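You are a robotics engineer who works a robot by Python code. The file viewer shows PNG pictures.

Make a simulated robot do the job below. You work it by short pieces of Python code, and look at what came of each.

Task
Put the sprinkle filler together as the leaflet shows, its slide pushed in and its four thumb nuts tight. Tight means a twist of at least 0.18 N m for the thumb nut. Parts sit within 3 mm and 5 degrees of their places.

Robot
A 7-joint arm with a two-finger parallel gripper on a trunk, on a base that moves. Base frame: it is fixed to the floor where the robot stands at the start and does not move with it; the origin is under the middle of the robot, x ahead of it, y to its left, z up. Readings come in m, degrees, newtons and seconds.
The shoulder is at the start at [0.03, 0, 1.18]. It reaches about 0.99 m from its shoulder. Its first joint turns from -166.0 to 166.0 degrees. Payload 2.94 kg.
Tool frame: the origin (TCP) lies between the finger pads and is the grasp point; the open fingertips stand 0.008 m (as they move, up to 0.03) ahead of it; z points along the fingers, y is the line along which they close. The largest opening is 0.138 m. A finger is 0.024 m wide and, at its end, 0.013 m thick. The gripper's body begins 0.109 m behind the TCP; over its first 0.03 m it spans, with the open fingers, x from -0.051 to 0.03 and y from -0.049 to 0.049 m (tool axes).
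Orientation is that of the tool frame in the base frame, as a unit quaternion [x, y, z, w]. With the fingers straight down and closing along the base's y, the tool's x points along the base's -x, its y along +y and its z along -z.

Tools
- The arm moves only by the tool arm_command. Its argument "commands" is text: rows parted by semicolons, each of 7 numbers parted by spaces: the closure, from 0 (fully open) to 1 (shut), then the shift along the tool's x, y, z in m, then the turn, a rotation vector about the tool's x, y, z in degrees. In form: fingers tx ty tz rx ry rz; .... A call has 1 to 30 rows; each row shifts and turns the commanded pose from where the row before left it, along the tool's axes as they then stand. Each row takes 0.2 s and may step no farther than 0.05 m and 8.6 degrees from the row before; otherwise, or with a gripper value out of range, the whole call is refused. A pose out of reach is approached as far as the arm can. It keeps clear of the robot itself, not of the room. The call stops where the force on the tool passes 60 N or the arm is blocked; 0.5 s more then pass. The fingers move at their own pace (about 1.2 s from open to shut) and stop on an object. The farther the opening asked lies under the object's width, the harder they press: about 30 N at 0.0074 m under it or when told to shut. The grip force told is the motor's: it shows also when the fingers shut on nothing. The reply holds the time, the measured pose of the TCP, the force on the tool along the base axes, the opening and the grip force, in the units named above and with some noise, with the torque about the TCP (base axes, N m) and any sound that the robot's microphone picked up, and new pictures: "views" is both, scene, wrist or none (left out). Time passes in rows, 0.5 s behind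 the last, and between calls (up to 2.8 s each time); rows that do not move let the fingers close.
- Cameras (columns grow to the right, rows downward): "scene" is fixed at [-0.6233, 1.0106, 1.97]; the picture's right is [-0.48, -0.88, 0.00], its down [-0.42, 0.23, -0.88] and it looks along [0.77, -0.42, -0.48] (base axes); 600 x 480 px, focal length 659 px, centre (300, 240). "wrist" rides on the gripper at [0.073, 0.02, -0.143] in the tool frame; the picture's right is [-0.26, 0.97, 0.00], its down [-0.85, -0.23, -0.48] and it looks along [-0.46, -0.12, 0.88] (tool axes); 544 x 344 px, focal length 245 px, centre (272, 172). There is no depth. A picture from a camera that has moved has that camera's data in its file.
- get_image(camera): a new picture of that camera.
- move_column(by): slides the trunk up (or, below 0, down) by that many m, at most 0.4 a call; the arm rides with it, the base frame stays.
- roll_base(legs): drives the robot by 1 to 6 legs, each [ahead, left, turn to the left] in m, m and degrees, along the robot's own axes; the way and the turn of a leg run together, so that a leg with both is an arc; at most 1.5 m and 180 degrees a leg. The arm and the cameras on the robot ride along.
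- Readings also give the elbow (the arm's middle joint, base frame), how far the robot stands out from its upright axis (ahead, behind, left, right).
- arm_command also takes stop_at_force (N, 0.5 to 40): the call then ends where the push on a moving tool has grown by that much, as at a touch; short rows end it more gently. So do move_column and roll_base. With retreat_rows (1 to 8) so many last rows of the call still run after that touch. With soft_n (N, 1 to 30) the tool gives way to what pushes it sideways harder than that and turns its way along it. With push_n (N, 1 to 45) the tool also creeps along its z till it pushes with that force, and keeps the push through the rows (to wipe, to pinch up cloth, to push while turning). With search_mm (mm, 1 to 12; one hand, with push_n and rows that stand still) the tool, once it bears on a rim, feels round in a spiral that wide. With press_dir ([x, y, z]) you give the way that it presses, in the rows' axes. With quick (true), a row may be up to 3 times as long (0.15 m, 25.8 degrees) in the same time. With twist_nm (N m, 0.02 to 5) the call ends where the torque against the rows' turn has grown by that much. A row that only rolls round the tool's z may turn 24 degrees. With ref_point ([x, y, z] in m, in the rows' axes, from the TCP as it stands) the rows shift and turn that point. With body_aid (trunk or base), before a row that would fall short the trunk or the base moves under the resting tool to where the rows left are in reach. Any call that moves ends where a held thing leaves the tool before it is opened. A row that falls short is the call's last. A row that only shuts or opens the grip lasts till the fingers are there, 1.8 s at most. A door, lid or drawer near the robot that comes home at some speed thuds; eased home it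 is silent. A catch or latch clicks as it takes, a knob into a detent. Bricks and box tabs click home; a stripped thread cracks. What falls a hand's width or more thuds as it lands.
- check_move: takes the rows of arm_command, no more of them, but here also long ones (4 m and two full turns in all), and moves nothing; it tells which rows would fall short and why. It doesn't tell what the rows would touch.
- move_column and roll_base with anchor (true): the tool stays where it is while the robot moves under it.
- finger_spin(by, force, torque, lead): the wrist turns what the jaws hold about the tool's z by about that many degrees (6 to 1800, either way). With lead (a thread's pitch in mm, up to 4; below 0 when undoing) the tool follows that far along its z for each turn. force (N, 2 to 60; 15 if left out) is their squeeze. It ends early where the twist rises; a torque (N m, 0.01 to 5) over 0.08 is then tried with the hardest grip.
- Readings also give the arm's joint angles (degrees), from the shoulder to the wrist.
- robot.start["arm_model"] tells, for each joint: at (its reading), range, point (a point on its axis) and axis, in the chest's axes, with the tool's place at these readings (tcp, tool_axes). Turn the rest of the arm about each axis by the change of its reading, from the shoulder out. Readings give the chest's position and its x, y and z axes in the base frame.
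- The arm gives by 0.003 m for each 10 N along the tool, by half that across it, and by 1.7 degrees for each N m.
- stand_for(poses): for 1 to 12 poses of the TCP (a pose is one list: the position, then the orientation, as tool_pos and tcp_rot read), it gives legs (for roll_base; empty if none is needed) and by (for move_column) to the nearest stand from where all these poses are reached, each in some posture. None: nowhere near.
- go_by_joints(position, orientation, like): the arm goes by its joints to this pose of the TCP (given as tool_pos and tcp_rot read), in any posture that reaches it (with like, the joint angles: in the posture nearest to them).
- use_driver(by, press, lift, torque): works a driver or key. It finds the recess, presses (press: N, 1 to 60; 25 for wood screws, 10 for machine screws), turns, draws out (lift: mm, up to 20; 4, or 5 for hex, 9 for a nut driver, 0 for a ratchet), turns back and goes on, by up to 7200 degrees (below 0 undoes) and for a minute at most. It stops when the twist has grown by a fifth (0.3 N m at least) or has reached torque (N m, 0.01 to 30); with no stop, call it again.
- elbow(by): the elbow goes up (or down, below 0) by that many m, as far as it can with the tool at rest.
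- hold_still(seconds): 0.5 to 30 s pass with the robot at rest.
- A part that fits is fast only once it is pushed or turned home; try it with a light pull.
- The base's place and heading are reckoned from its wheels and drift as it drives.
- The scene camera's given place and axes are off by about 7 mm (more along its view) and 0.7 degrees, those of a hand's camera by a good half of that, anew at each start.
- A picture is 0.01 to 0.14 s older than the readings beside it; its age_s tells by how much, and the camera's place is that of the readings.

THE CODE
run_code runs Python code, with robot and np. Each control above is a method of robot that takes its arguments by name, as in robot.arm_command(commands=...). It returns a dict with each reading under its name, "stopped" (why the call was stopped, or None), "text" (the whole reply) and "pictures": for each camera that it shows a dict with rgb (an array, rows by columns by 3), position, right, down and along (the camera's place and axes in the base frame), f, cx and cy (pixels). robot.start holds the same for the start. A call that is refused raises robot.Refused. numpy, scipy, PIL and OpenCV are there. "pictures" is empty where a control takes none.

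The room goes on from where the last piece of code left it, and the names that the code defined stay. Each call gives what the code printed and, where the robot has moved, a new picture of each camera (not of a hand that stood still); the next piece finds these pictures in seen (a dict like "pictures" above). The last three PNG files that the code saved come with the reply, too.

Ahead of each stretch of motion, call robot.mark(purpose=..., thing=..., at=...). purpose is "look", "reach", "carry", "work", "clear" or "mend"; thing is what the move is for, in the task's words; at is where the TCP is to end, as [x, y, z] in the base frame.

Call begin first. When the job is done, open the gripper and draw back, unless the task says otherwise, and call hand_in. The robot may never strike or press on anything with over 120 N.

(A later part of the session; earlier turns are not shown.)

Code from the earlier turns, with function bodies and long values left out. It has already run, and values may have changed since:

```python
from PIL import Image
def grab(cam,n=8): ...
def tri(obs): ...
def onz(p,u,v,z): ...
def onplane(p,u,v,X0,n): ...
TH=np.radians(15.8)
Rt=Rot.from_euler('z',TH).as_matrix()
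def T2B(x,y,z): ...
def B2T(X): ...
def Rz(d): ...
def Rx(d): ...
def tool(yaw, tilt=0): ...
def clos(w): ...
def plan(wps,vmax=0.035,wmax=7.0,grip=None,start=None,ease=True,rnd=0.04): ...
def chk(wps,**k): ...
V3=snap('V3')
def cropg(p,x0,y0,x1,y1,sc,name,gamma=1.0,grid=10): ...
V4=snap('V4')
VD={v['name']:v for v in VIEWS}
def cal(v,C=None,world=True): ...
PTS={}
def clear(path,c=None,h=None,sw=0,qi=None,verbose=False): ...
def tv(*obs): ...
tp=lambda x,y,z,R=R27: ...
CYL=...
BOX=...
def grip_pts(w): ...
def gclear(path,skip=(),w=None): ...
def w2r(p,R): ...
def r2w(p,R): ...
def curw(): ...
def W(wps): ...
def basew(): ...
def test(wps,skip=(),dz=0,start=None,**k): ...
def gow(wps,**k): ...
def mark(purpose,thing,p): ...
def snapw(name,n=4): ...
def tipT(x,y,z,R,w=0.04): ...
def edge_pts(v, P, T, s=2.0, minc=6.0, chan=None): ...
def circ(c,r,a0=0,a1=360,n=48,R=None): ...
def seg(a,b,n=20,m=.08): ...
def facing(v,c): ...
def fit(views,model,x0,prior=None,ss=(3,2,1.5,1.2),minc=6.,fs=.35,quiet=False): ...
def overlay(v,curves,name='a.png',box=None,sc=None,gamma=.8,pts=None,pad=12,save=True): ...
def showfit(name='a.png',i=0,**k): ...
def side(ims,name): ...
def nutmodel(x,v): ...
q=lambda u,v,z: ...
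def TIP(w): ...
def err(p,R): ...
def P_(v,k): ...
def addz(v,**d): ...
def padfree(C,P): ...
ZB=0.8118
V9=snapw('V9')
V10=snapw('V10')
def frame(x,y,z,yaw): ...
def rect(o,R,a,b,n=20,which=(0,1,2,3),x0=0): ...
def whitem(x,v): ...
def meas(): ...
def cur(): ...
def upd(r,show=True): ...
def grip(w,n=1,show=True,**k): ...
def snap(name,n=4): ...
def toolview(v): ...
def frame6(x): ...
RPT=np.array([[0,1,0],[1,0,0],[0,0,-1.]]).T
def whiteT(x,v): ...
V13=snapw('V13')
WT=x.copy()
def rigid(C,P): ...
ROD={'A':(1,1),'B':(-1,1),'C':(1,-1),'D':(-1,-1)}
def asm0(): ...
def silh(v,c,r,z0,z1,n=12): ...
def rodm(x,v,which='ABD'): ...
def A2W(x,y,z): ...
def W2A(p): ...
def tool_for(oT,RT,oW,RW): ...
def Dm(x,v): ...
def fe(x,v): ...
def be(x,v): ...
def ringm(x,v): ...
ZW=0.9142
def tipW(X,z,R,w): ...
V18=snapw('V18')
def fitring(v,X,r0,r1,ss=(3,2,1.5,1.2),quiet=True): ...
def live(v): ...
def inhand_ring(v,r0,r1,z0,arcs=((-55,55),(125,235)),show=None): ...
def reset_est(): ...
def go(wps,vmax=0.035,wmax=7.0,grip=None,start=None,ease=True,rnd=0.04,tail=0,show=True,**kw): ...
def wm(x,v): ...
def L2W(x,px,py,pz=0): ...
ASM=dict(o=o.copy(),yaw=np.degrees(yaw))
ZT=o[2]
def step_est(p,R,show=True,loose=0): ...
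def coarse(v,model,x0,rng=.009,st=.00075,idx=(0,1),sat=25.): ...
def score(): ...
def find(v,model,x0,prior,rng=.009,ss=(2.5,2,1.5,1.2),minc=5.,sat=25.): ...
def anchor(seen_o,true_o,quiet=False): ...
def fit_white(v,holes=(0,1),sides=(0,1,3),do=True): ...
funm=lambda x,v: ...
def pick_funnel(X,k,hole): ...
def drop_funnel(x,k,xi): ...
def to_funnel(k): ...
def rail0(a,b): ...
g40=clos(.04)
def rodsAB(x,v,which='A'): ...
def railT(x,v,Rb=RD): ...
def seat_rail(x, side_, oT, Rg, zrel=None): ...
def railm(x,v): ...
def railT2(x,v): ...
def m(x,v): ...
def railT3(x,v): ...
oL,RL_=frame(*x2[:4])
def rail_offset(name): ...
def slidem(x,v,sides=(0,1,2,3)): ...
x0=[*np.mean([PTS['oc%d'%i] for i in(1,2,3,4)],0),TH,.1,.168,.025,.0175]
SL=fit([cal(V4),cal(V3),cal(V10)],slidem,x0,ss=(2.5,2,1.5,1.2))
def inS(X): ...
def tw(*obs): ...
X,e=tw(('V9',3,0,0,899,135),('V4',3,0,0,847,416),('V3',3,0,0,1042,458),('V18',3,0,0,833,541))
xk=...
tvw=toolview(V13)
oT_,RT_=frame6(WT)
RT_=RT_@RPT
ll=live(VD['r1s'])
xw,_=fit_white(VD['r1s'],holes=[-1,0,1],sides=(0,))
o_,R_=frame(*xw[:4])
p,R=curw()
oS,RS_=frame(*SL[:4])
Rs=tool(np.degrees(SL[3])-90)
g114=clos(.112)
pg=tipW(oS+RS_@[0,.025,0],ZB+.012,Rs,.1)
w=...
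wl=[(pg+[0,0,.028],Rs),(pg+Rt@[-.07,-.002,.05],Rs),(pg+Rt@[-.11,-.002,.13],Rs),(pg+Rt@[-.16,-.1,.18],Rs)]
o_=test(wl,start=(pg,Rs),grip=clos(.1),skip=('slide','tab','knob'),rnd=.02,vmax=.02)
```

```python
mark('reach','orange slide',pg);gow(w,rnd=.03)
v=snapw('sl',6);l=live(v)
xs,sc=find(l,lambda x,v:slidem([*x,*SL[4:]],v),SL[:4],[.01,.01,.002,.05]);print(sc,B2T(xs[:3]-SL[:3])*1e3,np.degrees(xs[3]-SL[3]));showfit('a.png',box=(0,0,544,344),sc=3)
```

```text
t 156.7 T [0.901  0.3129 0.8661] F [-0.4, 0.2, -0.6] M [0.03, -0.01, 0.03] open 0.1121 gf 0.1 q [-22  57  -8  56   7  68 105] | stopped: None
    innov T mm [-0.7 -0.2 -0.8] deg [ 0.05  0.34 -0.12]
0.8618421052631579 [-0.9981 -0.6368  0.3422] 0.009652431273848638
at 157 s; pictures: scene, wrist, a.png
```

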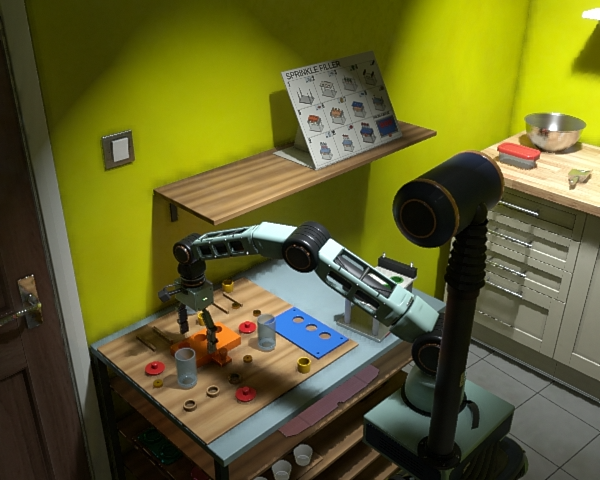

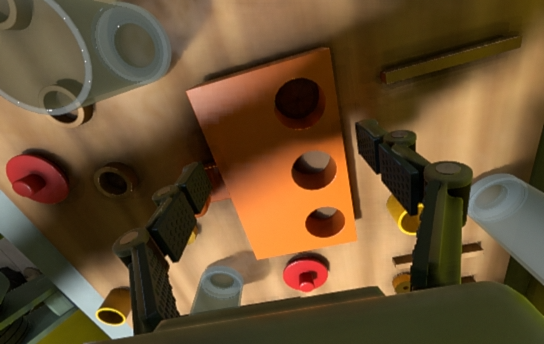

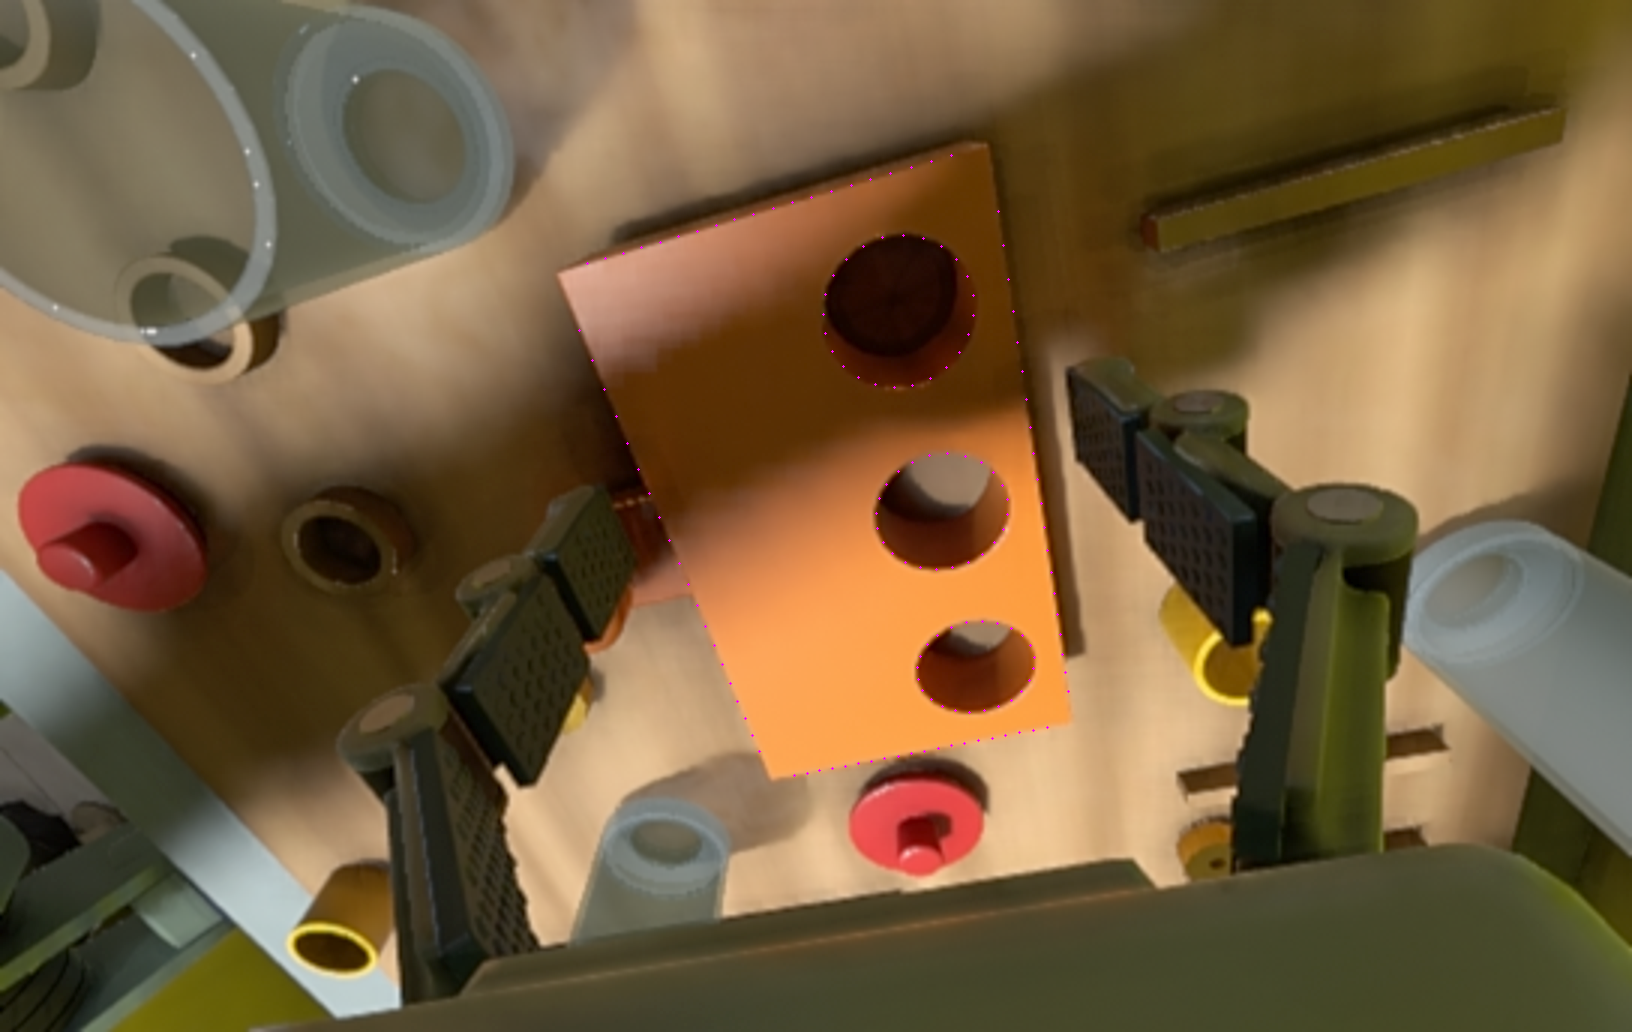

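```python
oS,RS_=frame(*xs[:4]);pg=tipW(oS+RS_@[0,.025,0],xs[2]-.0265+.0115,Rs,.1)
r=gow([(pg,Rs,g114)],vmax=.008,ease=False,stop_at_force=5)
assert not r['stopped']
grip(.086,2)
def slideT(x,v):
    o,R=frame6(x);R=R@RPT;return rect(o,R,.1,.1696,20)+[circ(o+R@[.0239,k*.055,0],.0176,n=24,R=R) for k in(-1,0,1)]
def inhand_slide(name,x0):
    v=snapw(name,5);x=fit([toolview(v)],slideT,x0,prior=[.005,.002,.005,.01,.1,.01],ss=(4,3,2,1.5,1.2));print('in hand',round(score(),2),x[:3]*1e3,np.degrees(x[3:]));return v,x
v,xi=inhand_slide('sl2',[-.025,0,TIP(.1)-.015,0,0,0])
mark('carry','orange slide',A2W(0,.025,ZW+.033))
gow([(pg+[0,0,.026],Rs)],vmax=.012)
v,xi=inhand_slide('sl3',xi);showfit('a.png',box=(0,0,544,344),sc=3)
```

```text
t 158.1 T [0.9001 0.313  0.8439] F [0.3, -0.7, -0.3] M [-0.01, -0.03, 0.01] open 0.1121 gf 0.0 q [-22  58  -8  57   7  66 105] | stopped: None
    innov T mm [-1.1  0.1 -1.2] deg [ 0.06  0.18 -0.02]
t 159.0 T [0.9003 0.3133 0.844 ] F [0.06, 0.34, 0.06] M [0.02, -0.05, 0.01] open 0.0999 gf 30.2 q [-22  58  -8  57   7  65 105] | stopped: None
fit n=149/152 med 0.20 px in hand 0.81 [-26.7442  -0.1063   6.7257] [ 0.2244 -0.0052 -0.0359]
t 160.5 T [0.9004 0.3115 0.8709] F [0.4, -0.4, -2.2] M [0.04, -0.01, 0.01] open 0.0999 gf 29.8 q [-22  56  -8  56   7  68 105] | stopped: None
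    innov T mm [-1.2 -0.7  1. ] deg [-0.   -0.   -0.11]
fit n=144/152 med 0.27 px in hand 0.7 [-26.8071  -0.0934   6.8526] [0.1322 0.0516 0.0442]
at 160 s; pictures: scene, wrist, a.png
```

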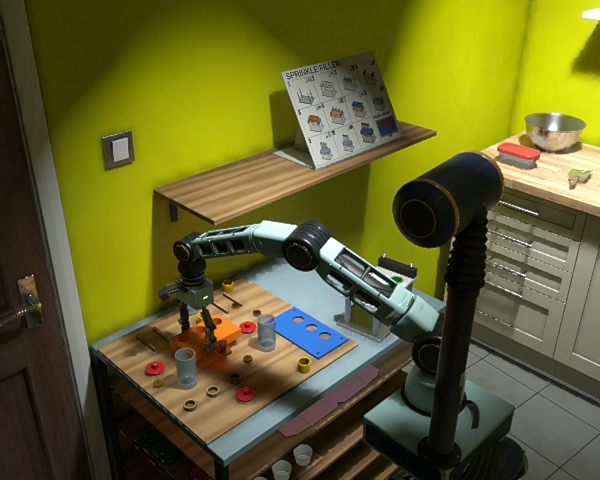

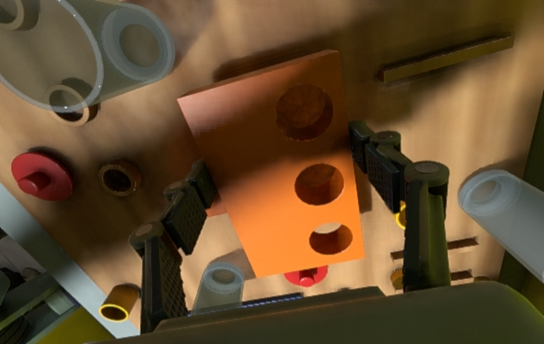

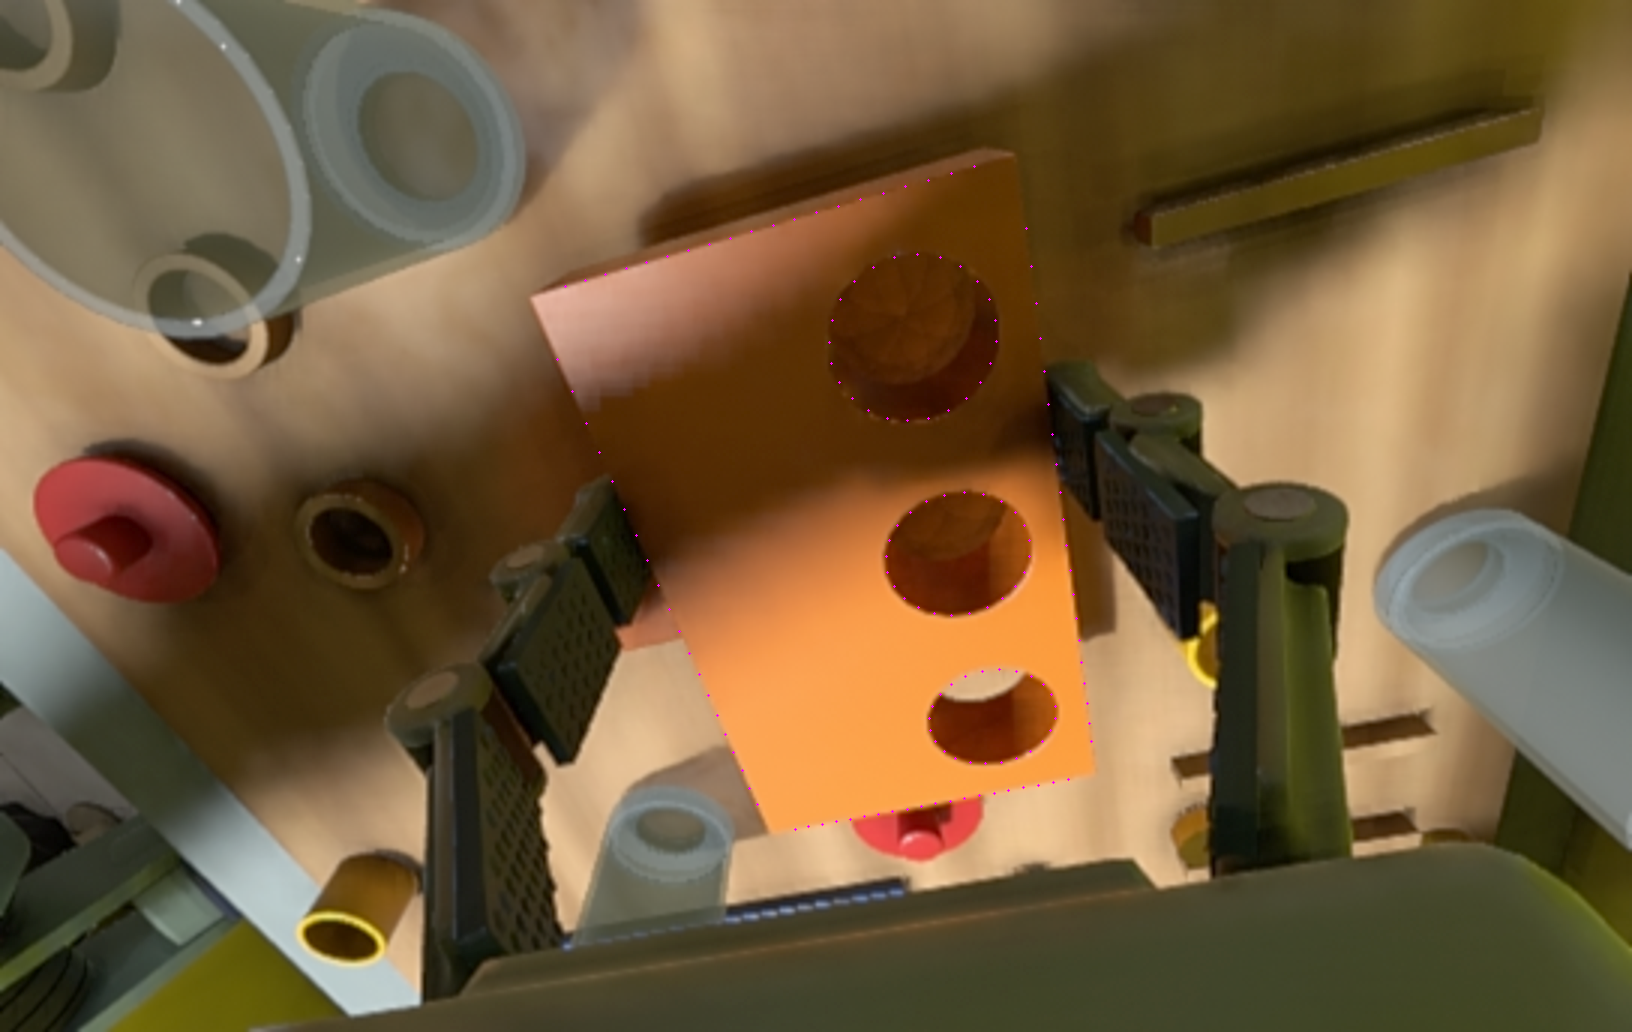

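```python
oSl,RSl=frame6(xi);RSl=RSl@RPT
RAm=tool(ASM['yaw']-90)
ph,Rh=tool_for(oSl,RSl,A2W(-.0015,0,ZW+.027+.008+.0265),Rz(ASM['yaw']));Rh=RAm
del BOX['slide'],BOX['tab'],CYL['knob']
w=[(pg+Rt@[-.075,-.003,.036],Rs),(pg+Rt@[-.10,-.003,.13],Rs),(T2B(.74,.16,1.03),Rs),(ph+[0,0,.05]+Rt@[0,.06,0],Rh),(ph+[0,0,.048],Rh),(ph,Rh)]
o_=test(w,rnd=.025,vmax=.03)
path,_=plan(w,start=curw(),rnd=.025,vmax=.03)
def heldclear(path,P):
    best={}
    for i,(p,R,_) in enumerate(path):
        Q=(p+P@R.T)@Rt
        for k,(x_,y_,r_,zt) in CYL.items():
            a=np.hypot(Q[:,0]-x_,Q[:,1]-y_)-r_;b=Q[:,2]-zt;d=np.where((a<0)&(b<0),np.maximum(a,b),np.hypot(np.maximum(a,0),np.maximum(b,0))).min()
            if d<best.get(k,(9,))[0]: best[k]=(round(float(d),4),i)
    print('held near:',sorted([(v,k) for k,v in best.items() if v[0]<.025]))
Ps=np.array([oSl+RSl@[a,b,-.0265] for a in np.linspace(-.05,.05,21) for b in np.linspace(-.085,.085,35)]+[oSl+RSl@[-.092,b,-.0265] for b in(-.018,0,.018)])
heldclear(plan(w,start=curw(),rnd=.025,vmax=.008)[0],Ps)
```

```text
27 rows; min shelf 0.023 wall 0.206  ikerr 0.0000  q4min 60 q6 59..67
near: []
held near: [((0.009, 90), 'A'), ((0.009, 90), 'B'), ((0.009, 92), 'C'), ((0.0091, 90), 'D'), ((0.0134, 16), 't2'), ((0.0152, 3), 't3'), ((0.0233, 6), 'n4')]
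at 160 s; pictures: none, as the robot has not moved
```

```python
gow(w,rnd=.025,vmax=.03,tail=1)
v,xi=inhand_slide('sl4',xi);showfit('a.png',box=(0,0,544,344),sc=3)
```

```text
t 166.3 T [ 0.674  -0.1647  0.9809] F [0.0, -0.9, -1.4] M [0.04, 0.0, 0.02] open 0.0999 gf 30.0 q [ 14  21 -25 100  10  61  39] | stopped: None
    innov T mm [ 0.3 -1.3 -1. ] deg [-0.29 -0.06 -0.2 ]
fit n=140/152 med 0.17 px in hand 0.71 [-26.6579  -0.2893   6.8148] [-0.0394 -0.1267 -0.1056]
at 166 s; pictures: scene, wrist, a.png
```

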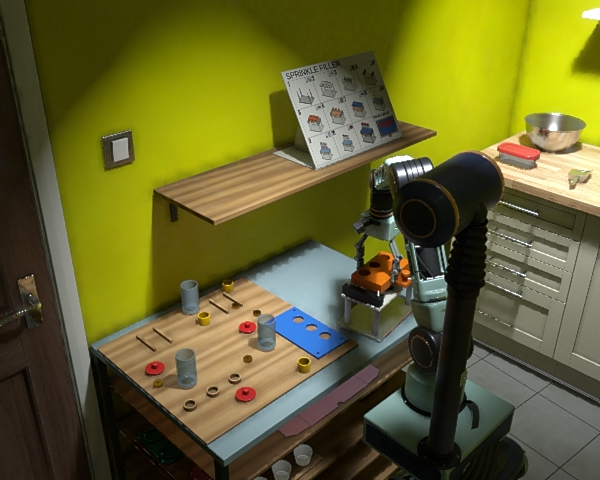

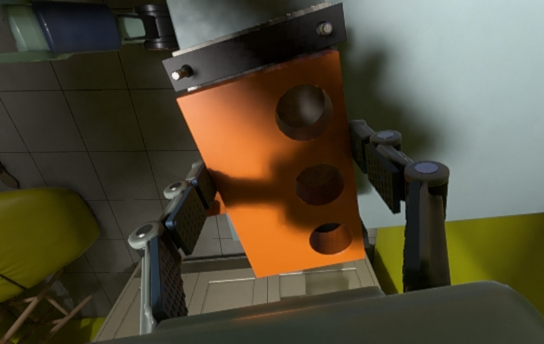

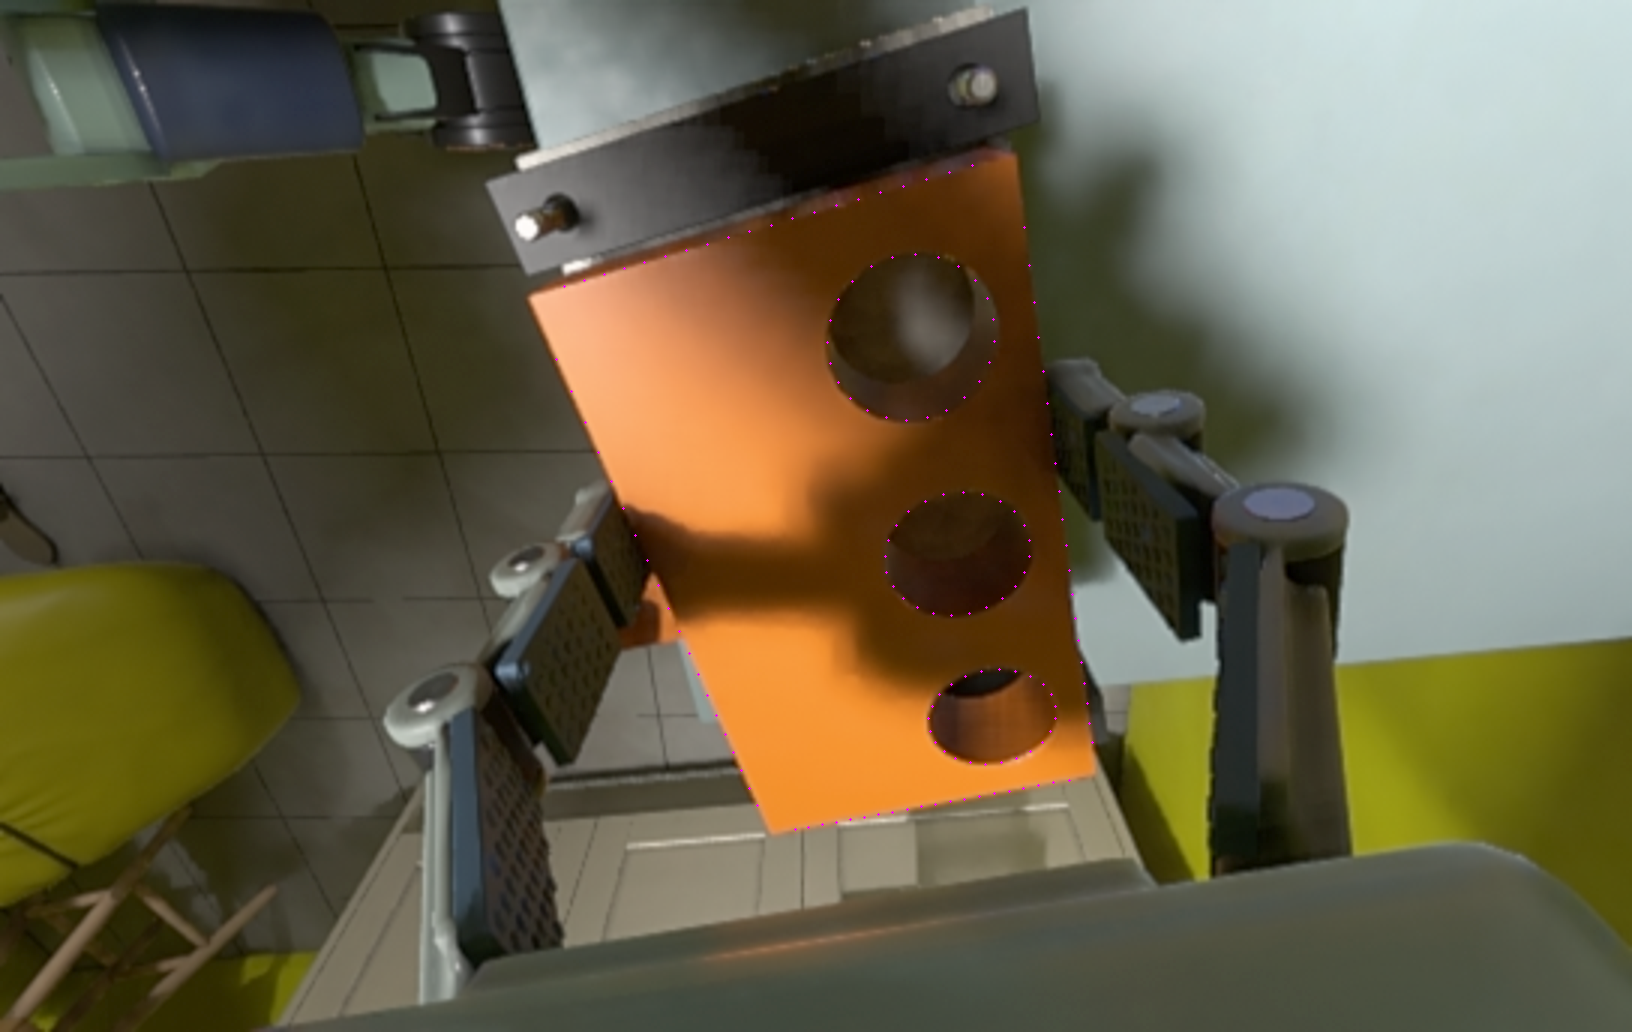

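```python
vg=dict(v);vg['rgb']=(255*(v['rgb']/255.)**.7).astype(np.uint8);l=live(vg)
def lr(x,v):
    o,R=frame(*x[:4]);P=lambda a,b,c=0:o+R@np.array([a,b,c])
    return [seg(P(-.0623,-.0106),P(-.0623,.0106),10),seg(P(.0623,-.0106),P(.0623,.0106),10),seg(P(-.06,.0106),P(.06,.0106),30),seg(P(-.062,-.0106),P(-.02,-.0106),14),seg(P(.052,-.0106),P(.062,-.0106),5),circ(P(-.048,0),.004,-100,120,12)]
xl,sc=find(l,lr,[*A2W(0,.097,ZW+.027),np.radians(ASM['yaw'])],[.005,.005,.002,.02],rng=.005);print(sc,W2A(xl[:3]),np.degrees(xl[3])-ASM['yaw']);im1=showfit(save=False,sc=7,gamma=1)
for k,(u,w_) in dict(B=(527,227),A=(981,84)).items(): print(k,W2A(onz(l,u/3,w_/3,xl[2]+ZT-ZW-.027)))
p,R=curw();oSl,RSl=frame6(xi);print('slide centre',W2A(p+R@oSl),'yaw',np.degrees(np.arctan2(*(R@RSl@RPT)[[1,0],0]))-ASM['yaw'])
Image.fromarray(im1).save('a.png')
```

```text
0.8888888888888888 [-0.001   0.0973  0.9443] 0.2681081661806566
B [-0.0495  0.0969  0.9666]
A [0.0456 0.0974 0.9666]
slide centre [-0.0017 -0.0001  0.9755] yaw 0.0616790311759452
at 166 s; pictures: a.png
```

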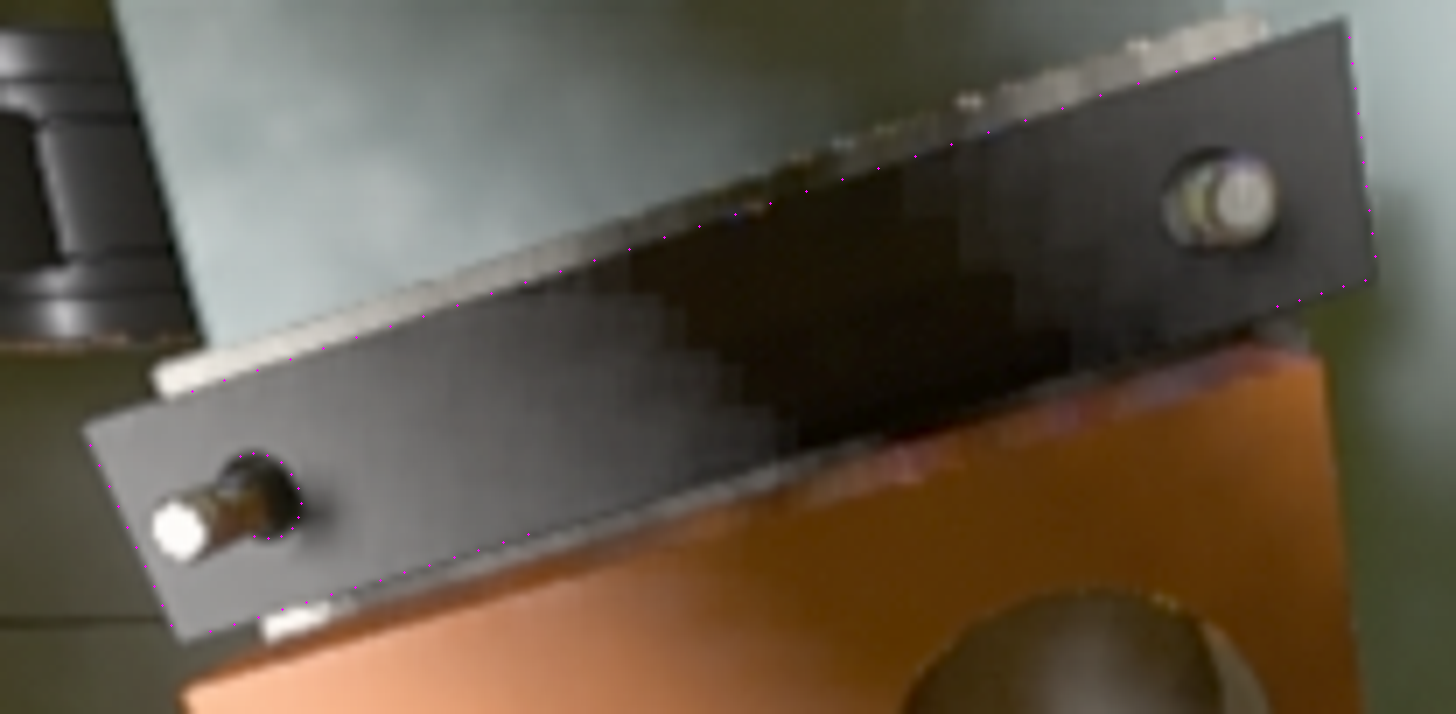

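```python
p,R=curw();Ra=Rz(ASM['yaw']);R=Rz(.15)@R;p1=p+Ra@np.array([-.0008,.0003,0]);zs=p[2]-(.9755-.0265-.9163)
r=gow([(p1-[0,0,.002],R),(np.r_[p1[:2],zs-.005],R)],vmax=.005,ease=False,rnd=.0005,stop_at_force=5)
p,R=curw();print('over seat mm',(p[2]-zs)*1e3)
v,xi=inhand_slide('sl5',xi);showfit('a.png',box=(0,0,544,344),sc=3)
```

```text
t 168.6 T [ 0.6752 -0.1648  0.9499] F [0.7, 0.0, -0.4] M [0.13, -0.06, -0.04] open 0.0999 gf 30.1 q [ 15  24 -24 103  11  56  37] | stopped: stopped in row 8: the force on the tool changed by as much as was asked; the commanded pose now lies on the row's line, as far along as the tool got
    innov T mm [ 0.9 -1.3  0. ] deg [-0.08 -0.21  0.23]
over seat mm 0.6635999631269263
fit n=145/152 med 0.21 px in hand 0.74 [-26.4375  -0.3411   5.8293] [ 0.0489  0.4268 -0.0931]
at 169 s; pictures: scene, wrist, a.png
```

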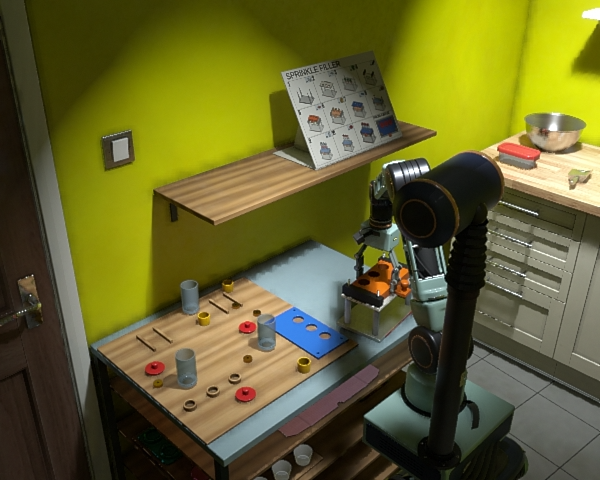

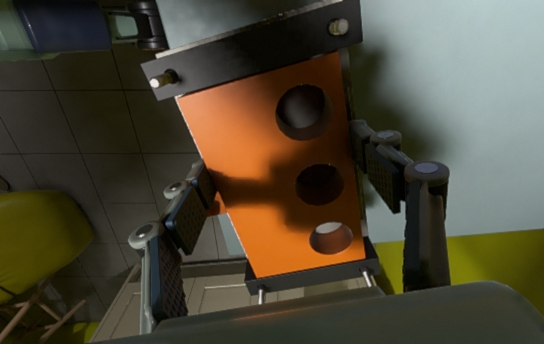

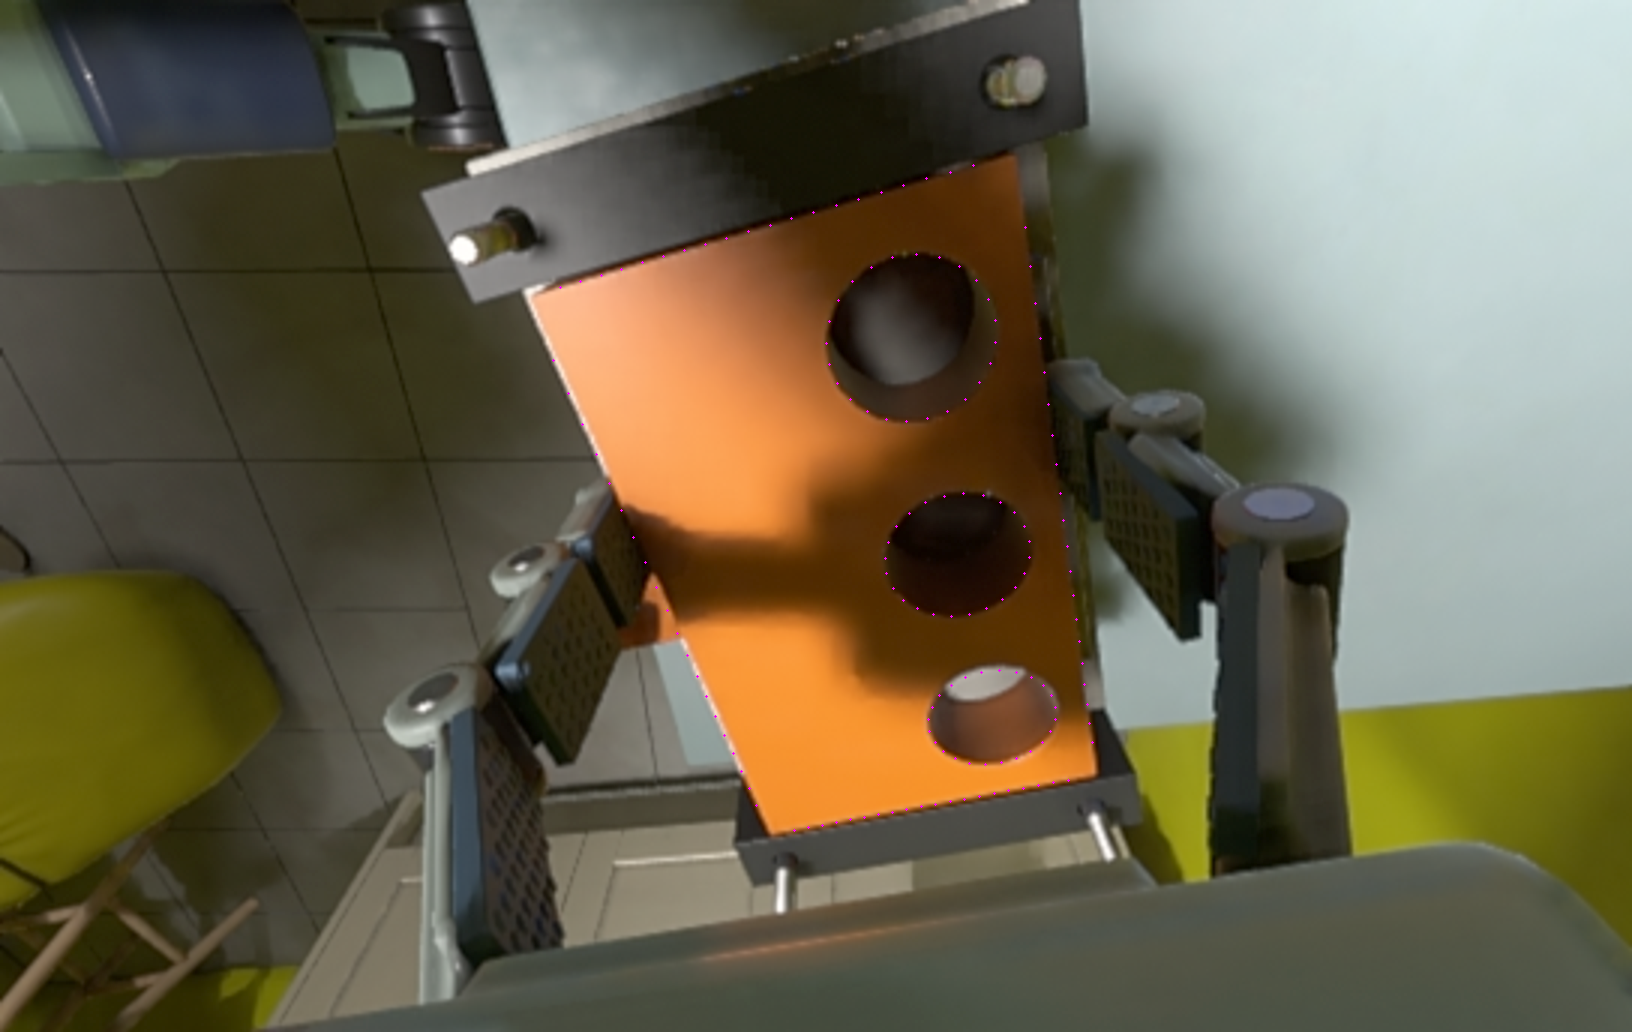

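```python
p,R=curw();mark('work','orange slide (push in)',p+Ra@[.003,0,0])
r=gow([(p+Ra@np.array([.006,0,0]),R)],vmax=.0012,ease=False,stop_at_force=4)
print('moved',W2A(curw()[0])-W2A(p))
def slide_vs_rods(name,xi):
    v,xi=inhand_slide(name,xi);vg=dict(v);vg['rgb']=(255*(v['rgb']/255.)**.7).astype(np.uint8);l=live(vg)
    def mm(x,v):
        o,R=frame(*x[:4]);out=[]
        for k in 'ABCD':
            c=o+R@[ROD[k][0]*.048,ROD[k][1]*.097,0];f=facing(v,c)
            if k in 'AB': out+=[circ(c,.0029,f+80,f+280,12)]
            if k in 'B': out+=silh(v,c,.0029,c[2]-.018,c[2]-.001,8)
            if k in 'CD': out+=silh(v,c,.0029,c[2]-.018,c[2]-.008,8)
        return out
    xa,sc=find(l,mm,[*A2W(-.002,0,ZT+.002),np.radians(ASM['yaw']+.2)],[.004,.004,.003,.01],rng=.004);showfit('a.png',box=(100,0,420,320),sc=4,gamma=1)
    p,R=curw();o,Q=frame(*xa[:4]);print(sc,W2A(o),np.degrees(xa[3])-ASM['yaw'],'slide in rod frame',Q.T@(p+R@xi[:3]-o));return xa,xi
xa,xi=slide_vs_rods('sl6',xi)
```

```text
t 170.1 T [ 0.6768 -0.1644  0.95  ] F [-0.8, 0.0, -0.6] M [-0.01, -0.07, 0.01] open 0.0999 gf 29.9 q [ 14  24 -24 102  11  56  38] | stopped: stopped in row 5: the force on the tool changed by as much as was asked; the commanded pose now lies on the row's line, as far along as the tool got
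    innov T mm [-0.   0.   0.1] deg [-0.15  0.18 -0.13]
moved [0.0023 0.     0.    ]
fit n=140/152 med 0.20 px in hand 0.7 [-26.3423  -0.3837   5.4534] [ 0.0639  0.6546 -0.1135]
0.6111111111111112 [-0.0017 -0.0002  0.9644] 0.2997253350349638 slide in rod frame [ 0.0015  0.0005 -0.0195]
at 170 s; pictures: scene, wrist, a.png
```

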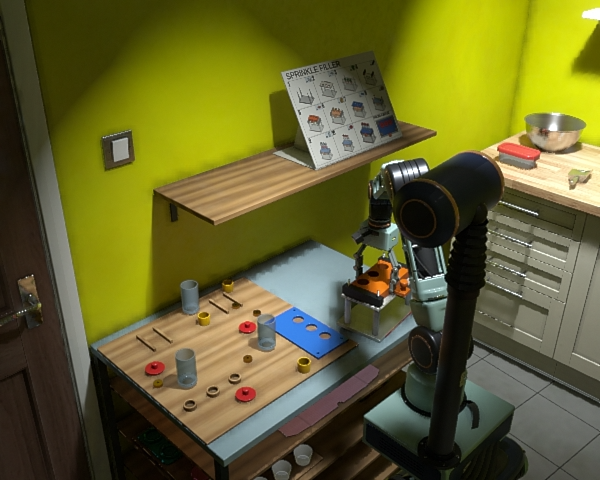

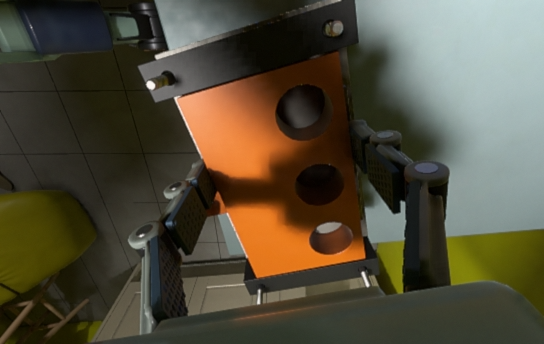

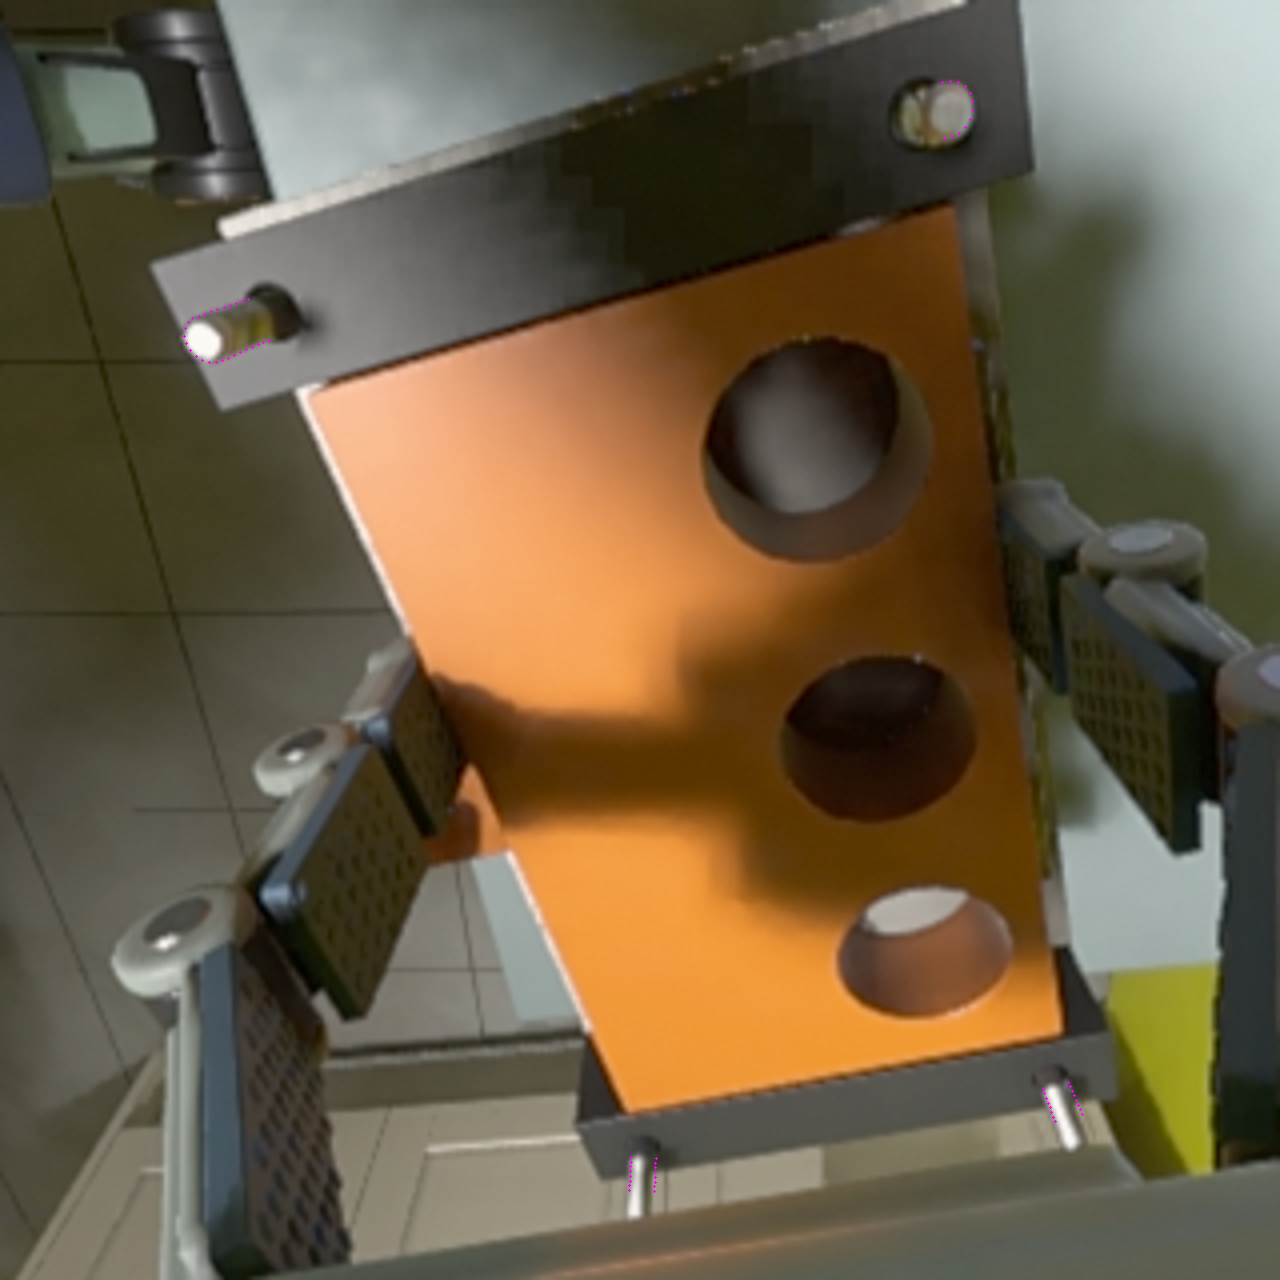

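```python
import inspect
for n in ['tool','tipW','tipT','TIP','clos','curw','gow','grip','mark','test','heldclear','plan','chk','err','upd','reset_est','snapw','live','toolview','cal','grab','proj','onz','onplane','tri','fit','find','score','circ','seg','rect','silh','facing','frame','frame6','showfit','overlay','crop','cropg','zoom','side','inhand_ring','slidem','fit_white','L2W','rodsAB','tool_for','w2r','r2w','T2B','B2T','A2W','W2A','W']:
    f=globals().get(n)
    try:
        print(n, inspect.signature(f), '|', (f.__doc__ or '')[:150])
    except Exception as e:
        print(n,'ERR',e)
print(CYL); print(BOX); print(ASM); print(SL)
print(curw())
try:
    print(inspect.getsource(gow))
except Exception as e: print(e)
```

```text
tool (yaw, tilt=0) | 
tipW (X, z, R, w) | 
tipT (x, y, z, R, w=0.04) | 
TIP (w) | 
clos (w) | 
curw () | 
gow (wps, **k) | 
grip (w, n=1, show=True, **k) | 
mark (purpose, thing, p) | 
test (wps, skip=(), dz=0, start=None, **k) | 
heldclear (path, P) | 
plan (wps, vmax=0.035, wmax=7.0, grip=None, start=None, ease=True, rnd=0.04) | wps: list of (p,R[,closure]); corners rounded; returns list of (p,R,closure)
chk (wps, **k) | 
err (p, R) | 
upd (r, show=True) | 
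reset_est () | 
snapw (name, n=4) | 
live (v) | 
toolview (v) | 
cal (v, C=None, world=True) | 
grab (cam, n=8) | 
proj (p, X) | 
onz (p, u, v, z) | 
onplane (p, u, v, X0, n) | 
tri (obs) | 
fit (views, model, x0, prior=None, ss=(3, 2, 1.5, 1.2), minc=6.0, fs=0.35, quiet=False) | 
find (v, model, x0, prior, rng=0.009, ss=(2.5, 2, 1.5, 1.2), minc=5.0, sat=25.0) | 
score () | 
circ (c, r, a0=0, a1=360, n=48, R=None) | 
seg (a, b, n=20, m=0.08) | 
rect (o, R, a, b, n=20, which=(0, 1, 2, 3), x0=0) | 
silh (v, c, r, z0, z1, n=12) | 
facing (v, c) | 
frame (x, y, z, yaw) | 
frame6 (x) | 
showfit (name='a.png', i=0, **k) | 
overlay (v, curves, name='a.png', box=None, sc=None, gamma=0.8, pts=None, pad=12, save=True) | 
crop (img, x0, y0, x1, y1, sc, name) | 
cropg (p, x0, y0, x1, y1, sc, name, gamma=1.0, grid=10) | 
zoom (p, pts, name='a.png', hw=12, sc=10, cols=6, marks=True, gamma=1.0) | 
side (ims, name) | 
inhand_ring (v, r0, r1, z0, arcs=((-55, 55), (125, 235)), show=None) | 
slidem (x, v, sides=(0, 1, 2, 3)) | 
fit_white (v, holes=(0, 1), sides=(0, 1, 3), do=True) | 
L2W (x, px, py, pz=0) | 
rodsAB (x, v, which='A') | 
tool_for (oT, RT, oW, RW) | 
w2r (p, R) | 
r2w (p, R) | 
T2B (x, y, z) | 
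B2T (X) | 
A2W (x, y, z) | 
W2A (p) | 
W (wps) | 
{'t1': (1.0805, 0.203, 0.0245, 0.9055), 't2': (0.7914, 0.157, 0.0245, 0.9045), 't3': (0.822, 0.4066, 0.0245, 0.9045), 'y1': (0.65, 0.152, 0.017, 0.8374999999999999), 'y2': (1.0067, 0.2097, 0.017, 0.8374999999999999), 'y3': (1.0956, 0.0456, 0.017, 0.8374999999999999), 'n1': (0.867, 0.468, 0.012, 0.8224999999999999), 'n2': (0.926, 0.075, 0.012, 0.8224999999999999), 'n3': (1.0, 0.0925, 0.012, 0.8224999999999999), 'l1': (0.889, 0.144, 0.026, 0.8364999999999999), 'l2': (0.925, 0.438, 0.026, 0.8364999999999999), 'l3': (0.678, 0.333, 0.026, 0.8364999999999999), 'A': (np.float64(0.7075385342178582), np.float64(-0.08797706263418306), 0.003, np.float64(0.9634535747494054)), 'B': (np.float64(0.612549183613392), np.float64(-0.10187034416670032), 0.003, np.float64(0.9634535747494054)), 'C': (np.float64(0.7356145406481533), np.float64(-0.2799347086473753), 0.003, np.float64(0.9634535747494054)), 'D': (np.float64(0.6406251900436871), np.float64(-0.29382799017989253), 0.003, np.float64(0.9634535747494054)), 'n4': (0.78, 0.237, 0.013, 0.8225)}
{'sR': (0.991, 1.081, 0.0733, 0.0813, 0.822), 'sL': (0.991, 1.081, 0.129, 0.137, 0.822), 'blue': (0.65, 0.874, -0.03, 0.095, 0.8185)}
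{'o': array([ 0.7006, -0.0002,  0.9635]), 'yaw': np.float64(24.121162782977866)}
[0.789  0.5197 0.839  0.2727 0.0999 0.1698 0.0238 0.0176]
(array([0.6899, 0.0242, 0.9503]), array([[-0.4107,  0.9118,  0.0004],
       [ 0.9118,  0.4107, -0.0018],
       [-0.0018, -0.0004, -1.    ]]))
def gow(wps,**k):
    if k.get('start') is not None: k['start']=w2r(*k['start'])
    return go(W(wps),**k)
at 170 s; pictures: none, as the robot has not moved
```

```python
s=grab('scene',6); w=grab('wrist',4)
Image.fromarray(s['rgb']).resize((1200,960),Image.BICUBIC).save('s.png')
Image.fromarray(w['rgb']).resize((1088,688),Image.BICUBIC).save('w.png')
```

```text
at 170 s; pictures: s.png, w.png
```

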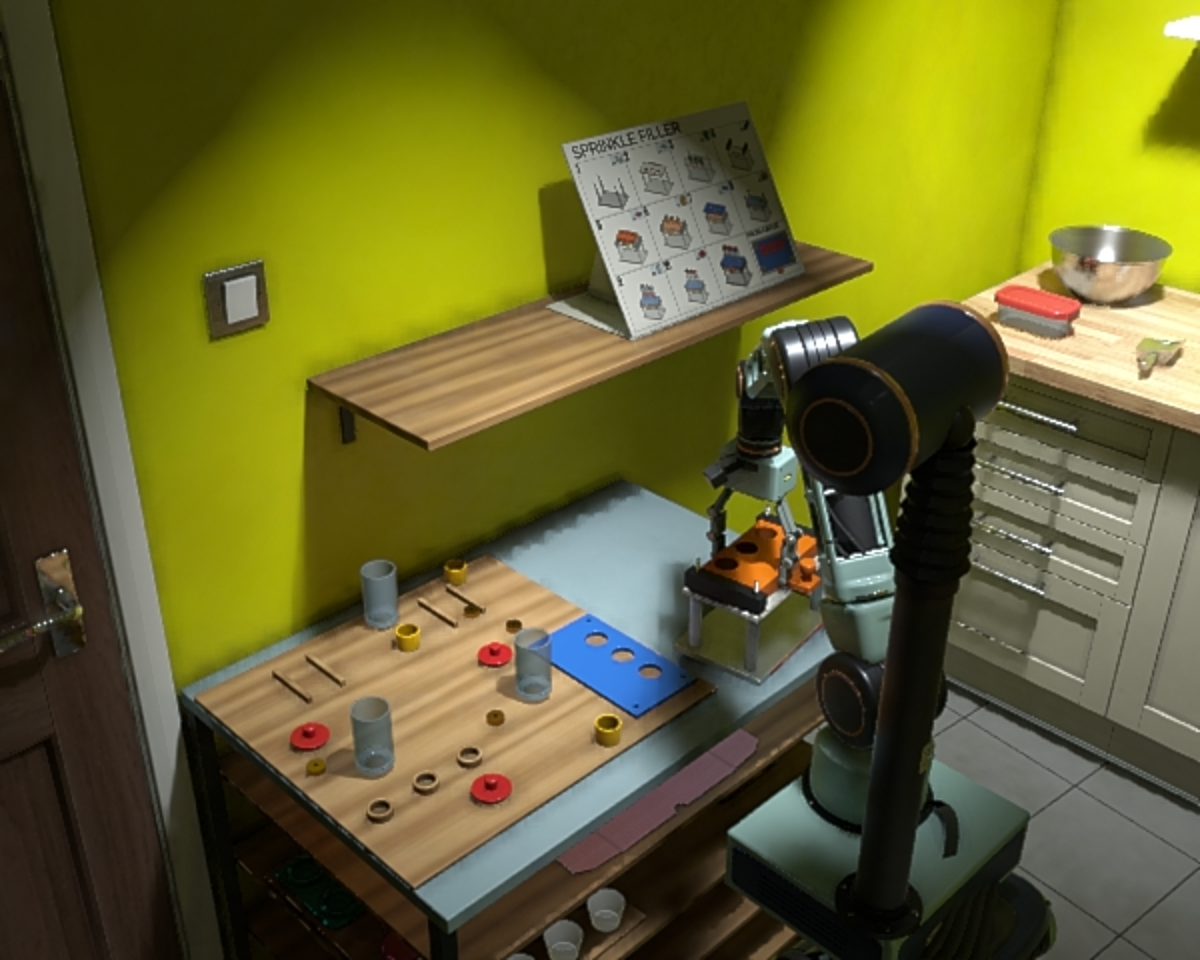

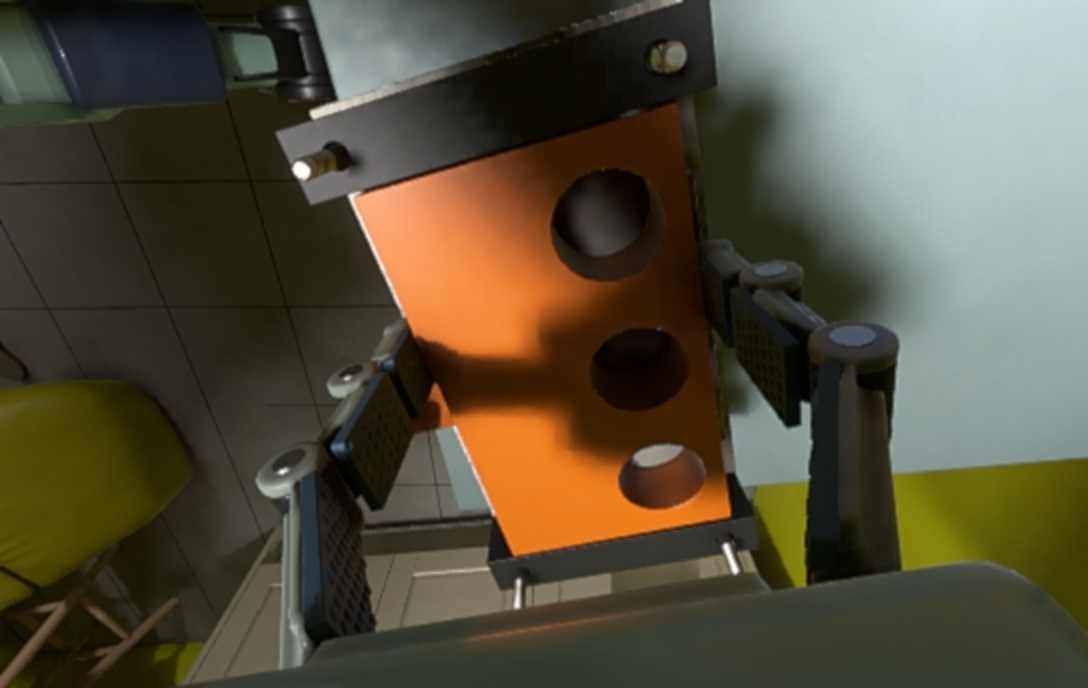

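```python
p0,R0=curw()
Y1=T2B(0.650,0.152,0.8375)
WB=0.052
ph=tipW(Y1,0.8375+0.012,RAm,WB)
wps=[(p0+[0,0,0.035],RAm,clos(.112)),(p0+[0,0,0.06]+T2B(-.005,0.03,0),RAm,clos(.10)),(np.r_[ph[:2],0.995]+T2B(0,-.12,0),RAm,clos(WB)),(ph+[0,0,.05],RAm,clos(WB)),(ph,RAm,clos(WB))]
test(wps,grip=clos(.112)); chk(W(wps),grip=clos(.112))
print(B2T(ph))
```

```text
15 rows; min shelf 0.146 wall 0.418  ikerr 0.0000  q4min 100 q6 38..63
near: [((0.015, 14), 'y1'), ((0.0178, 4), 'A'), ((0.0178, 4), 'B')]
15 rows: every row is in reach
[0.65  0.152 0.878]
at 170 s; pictures: scene, wrist
```

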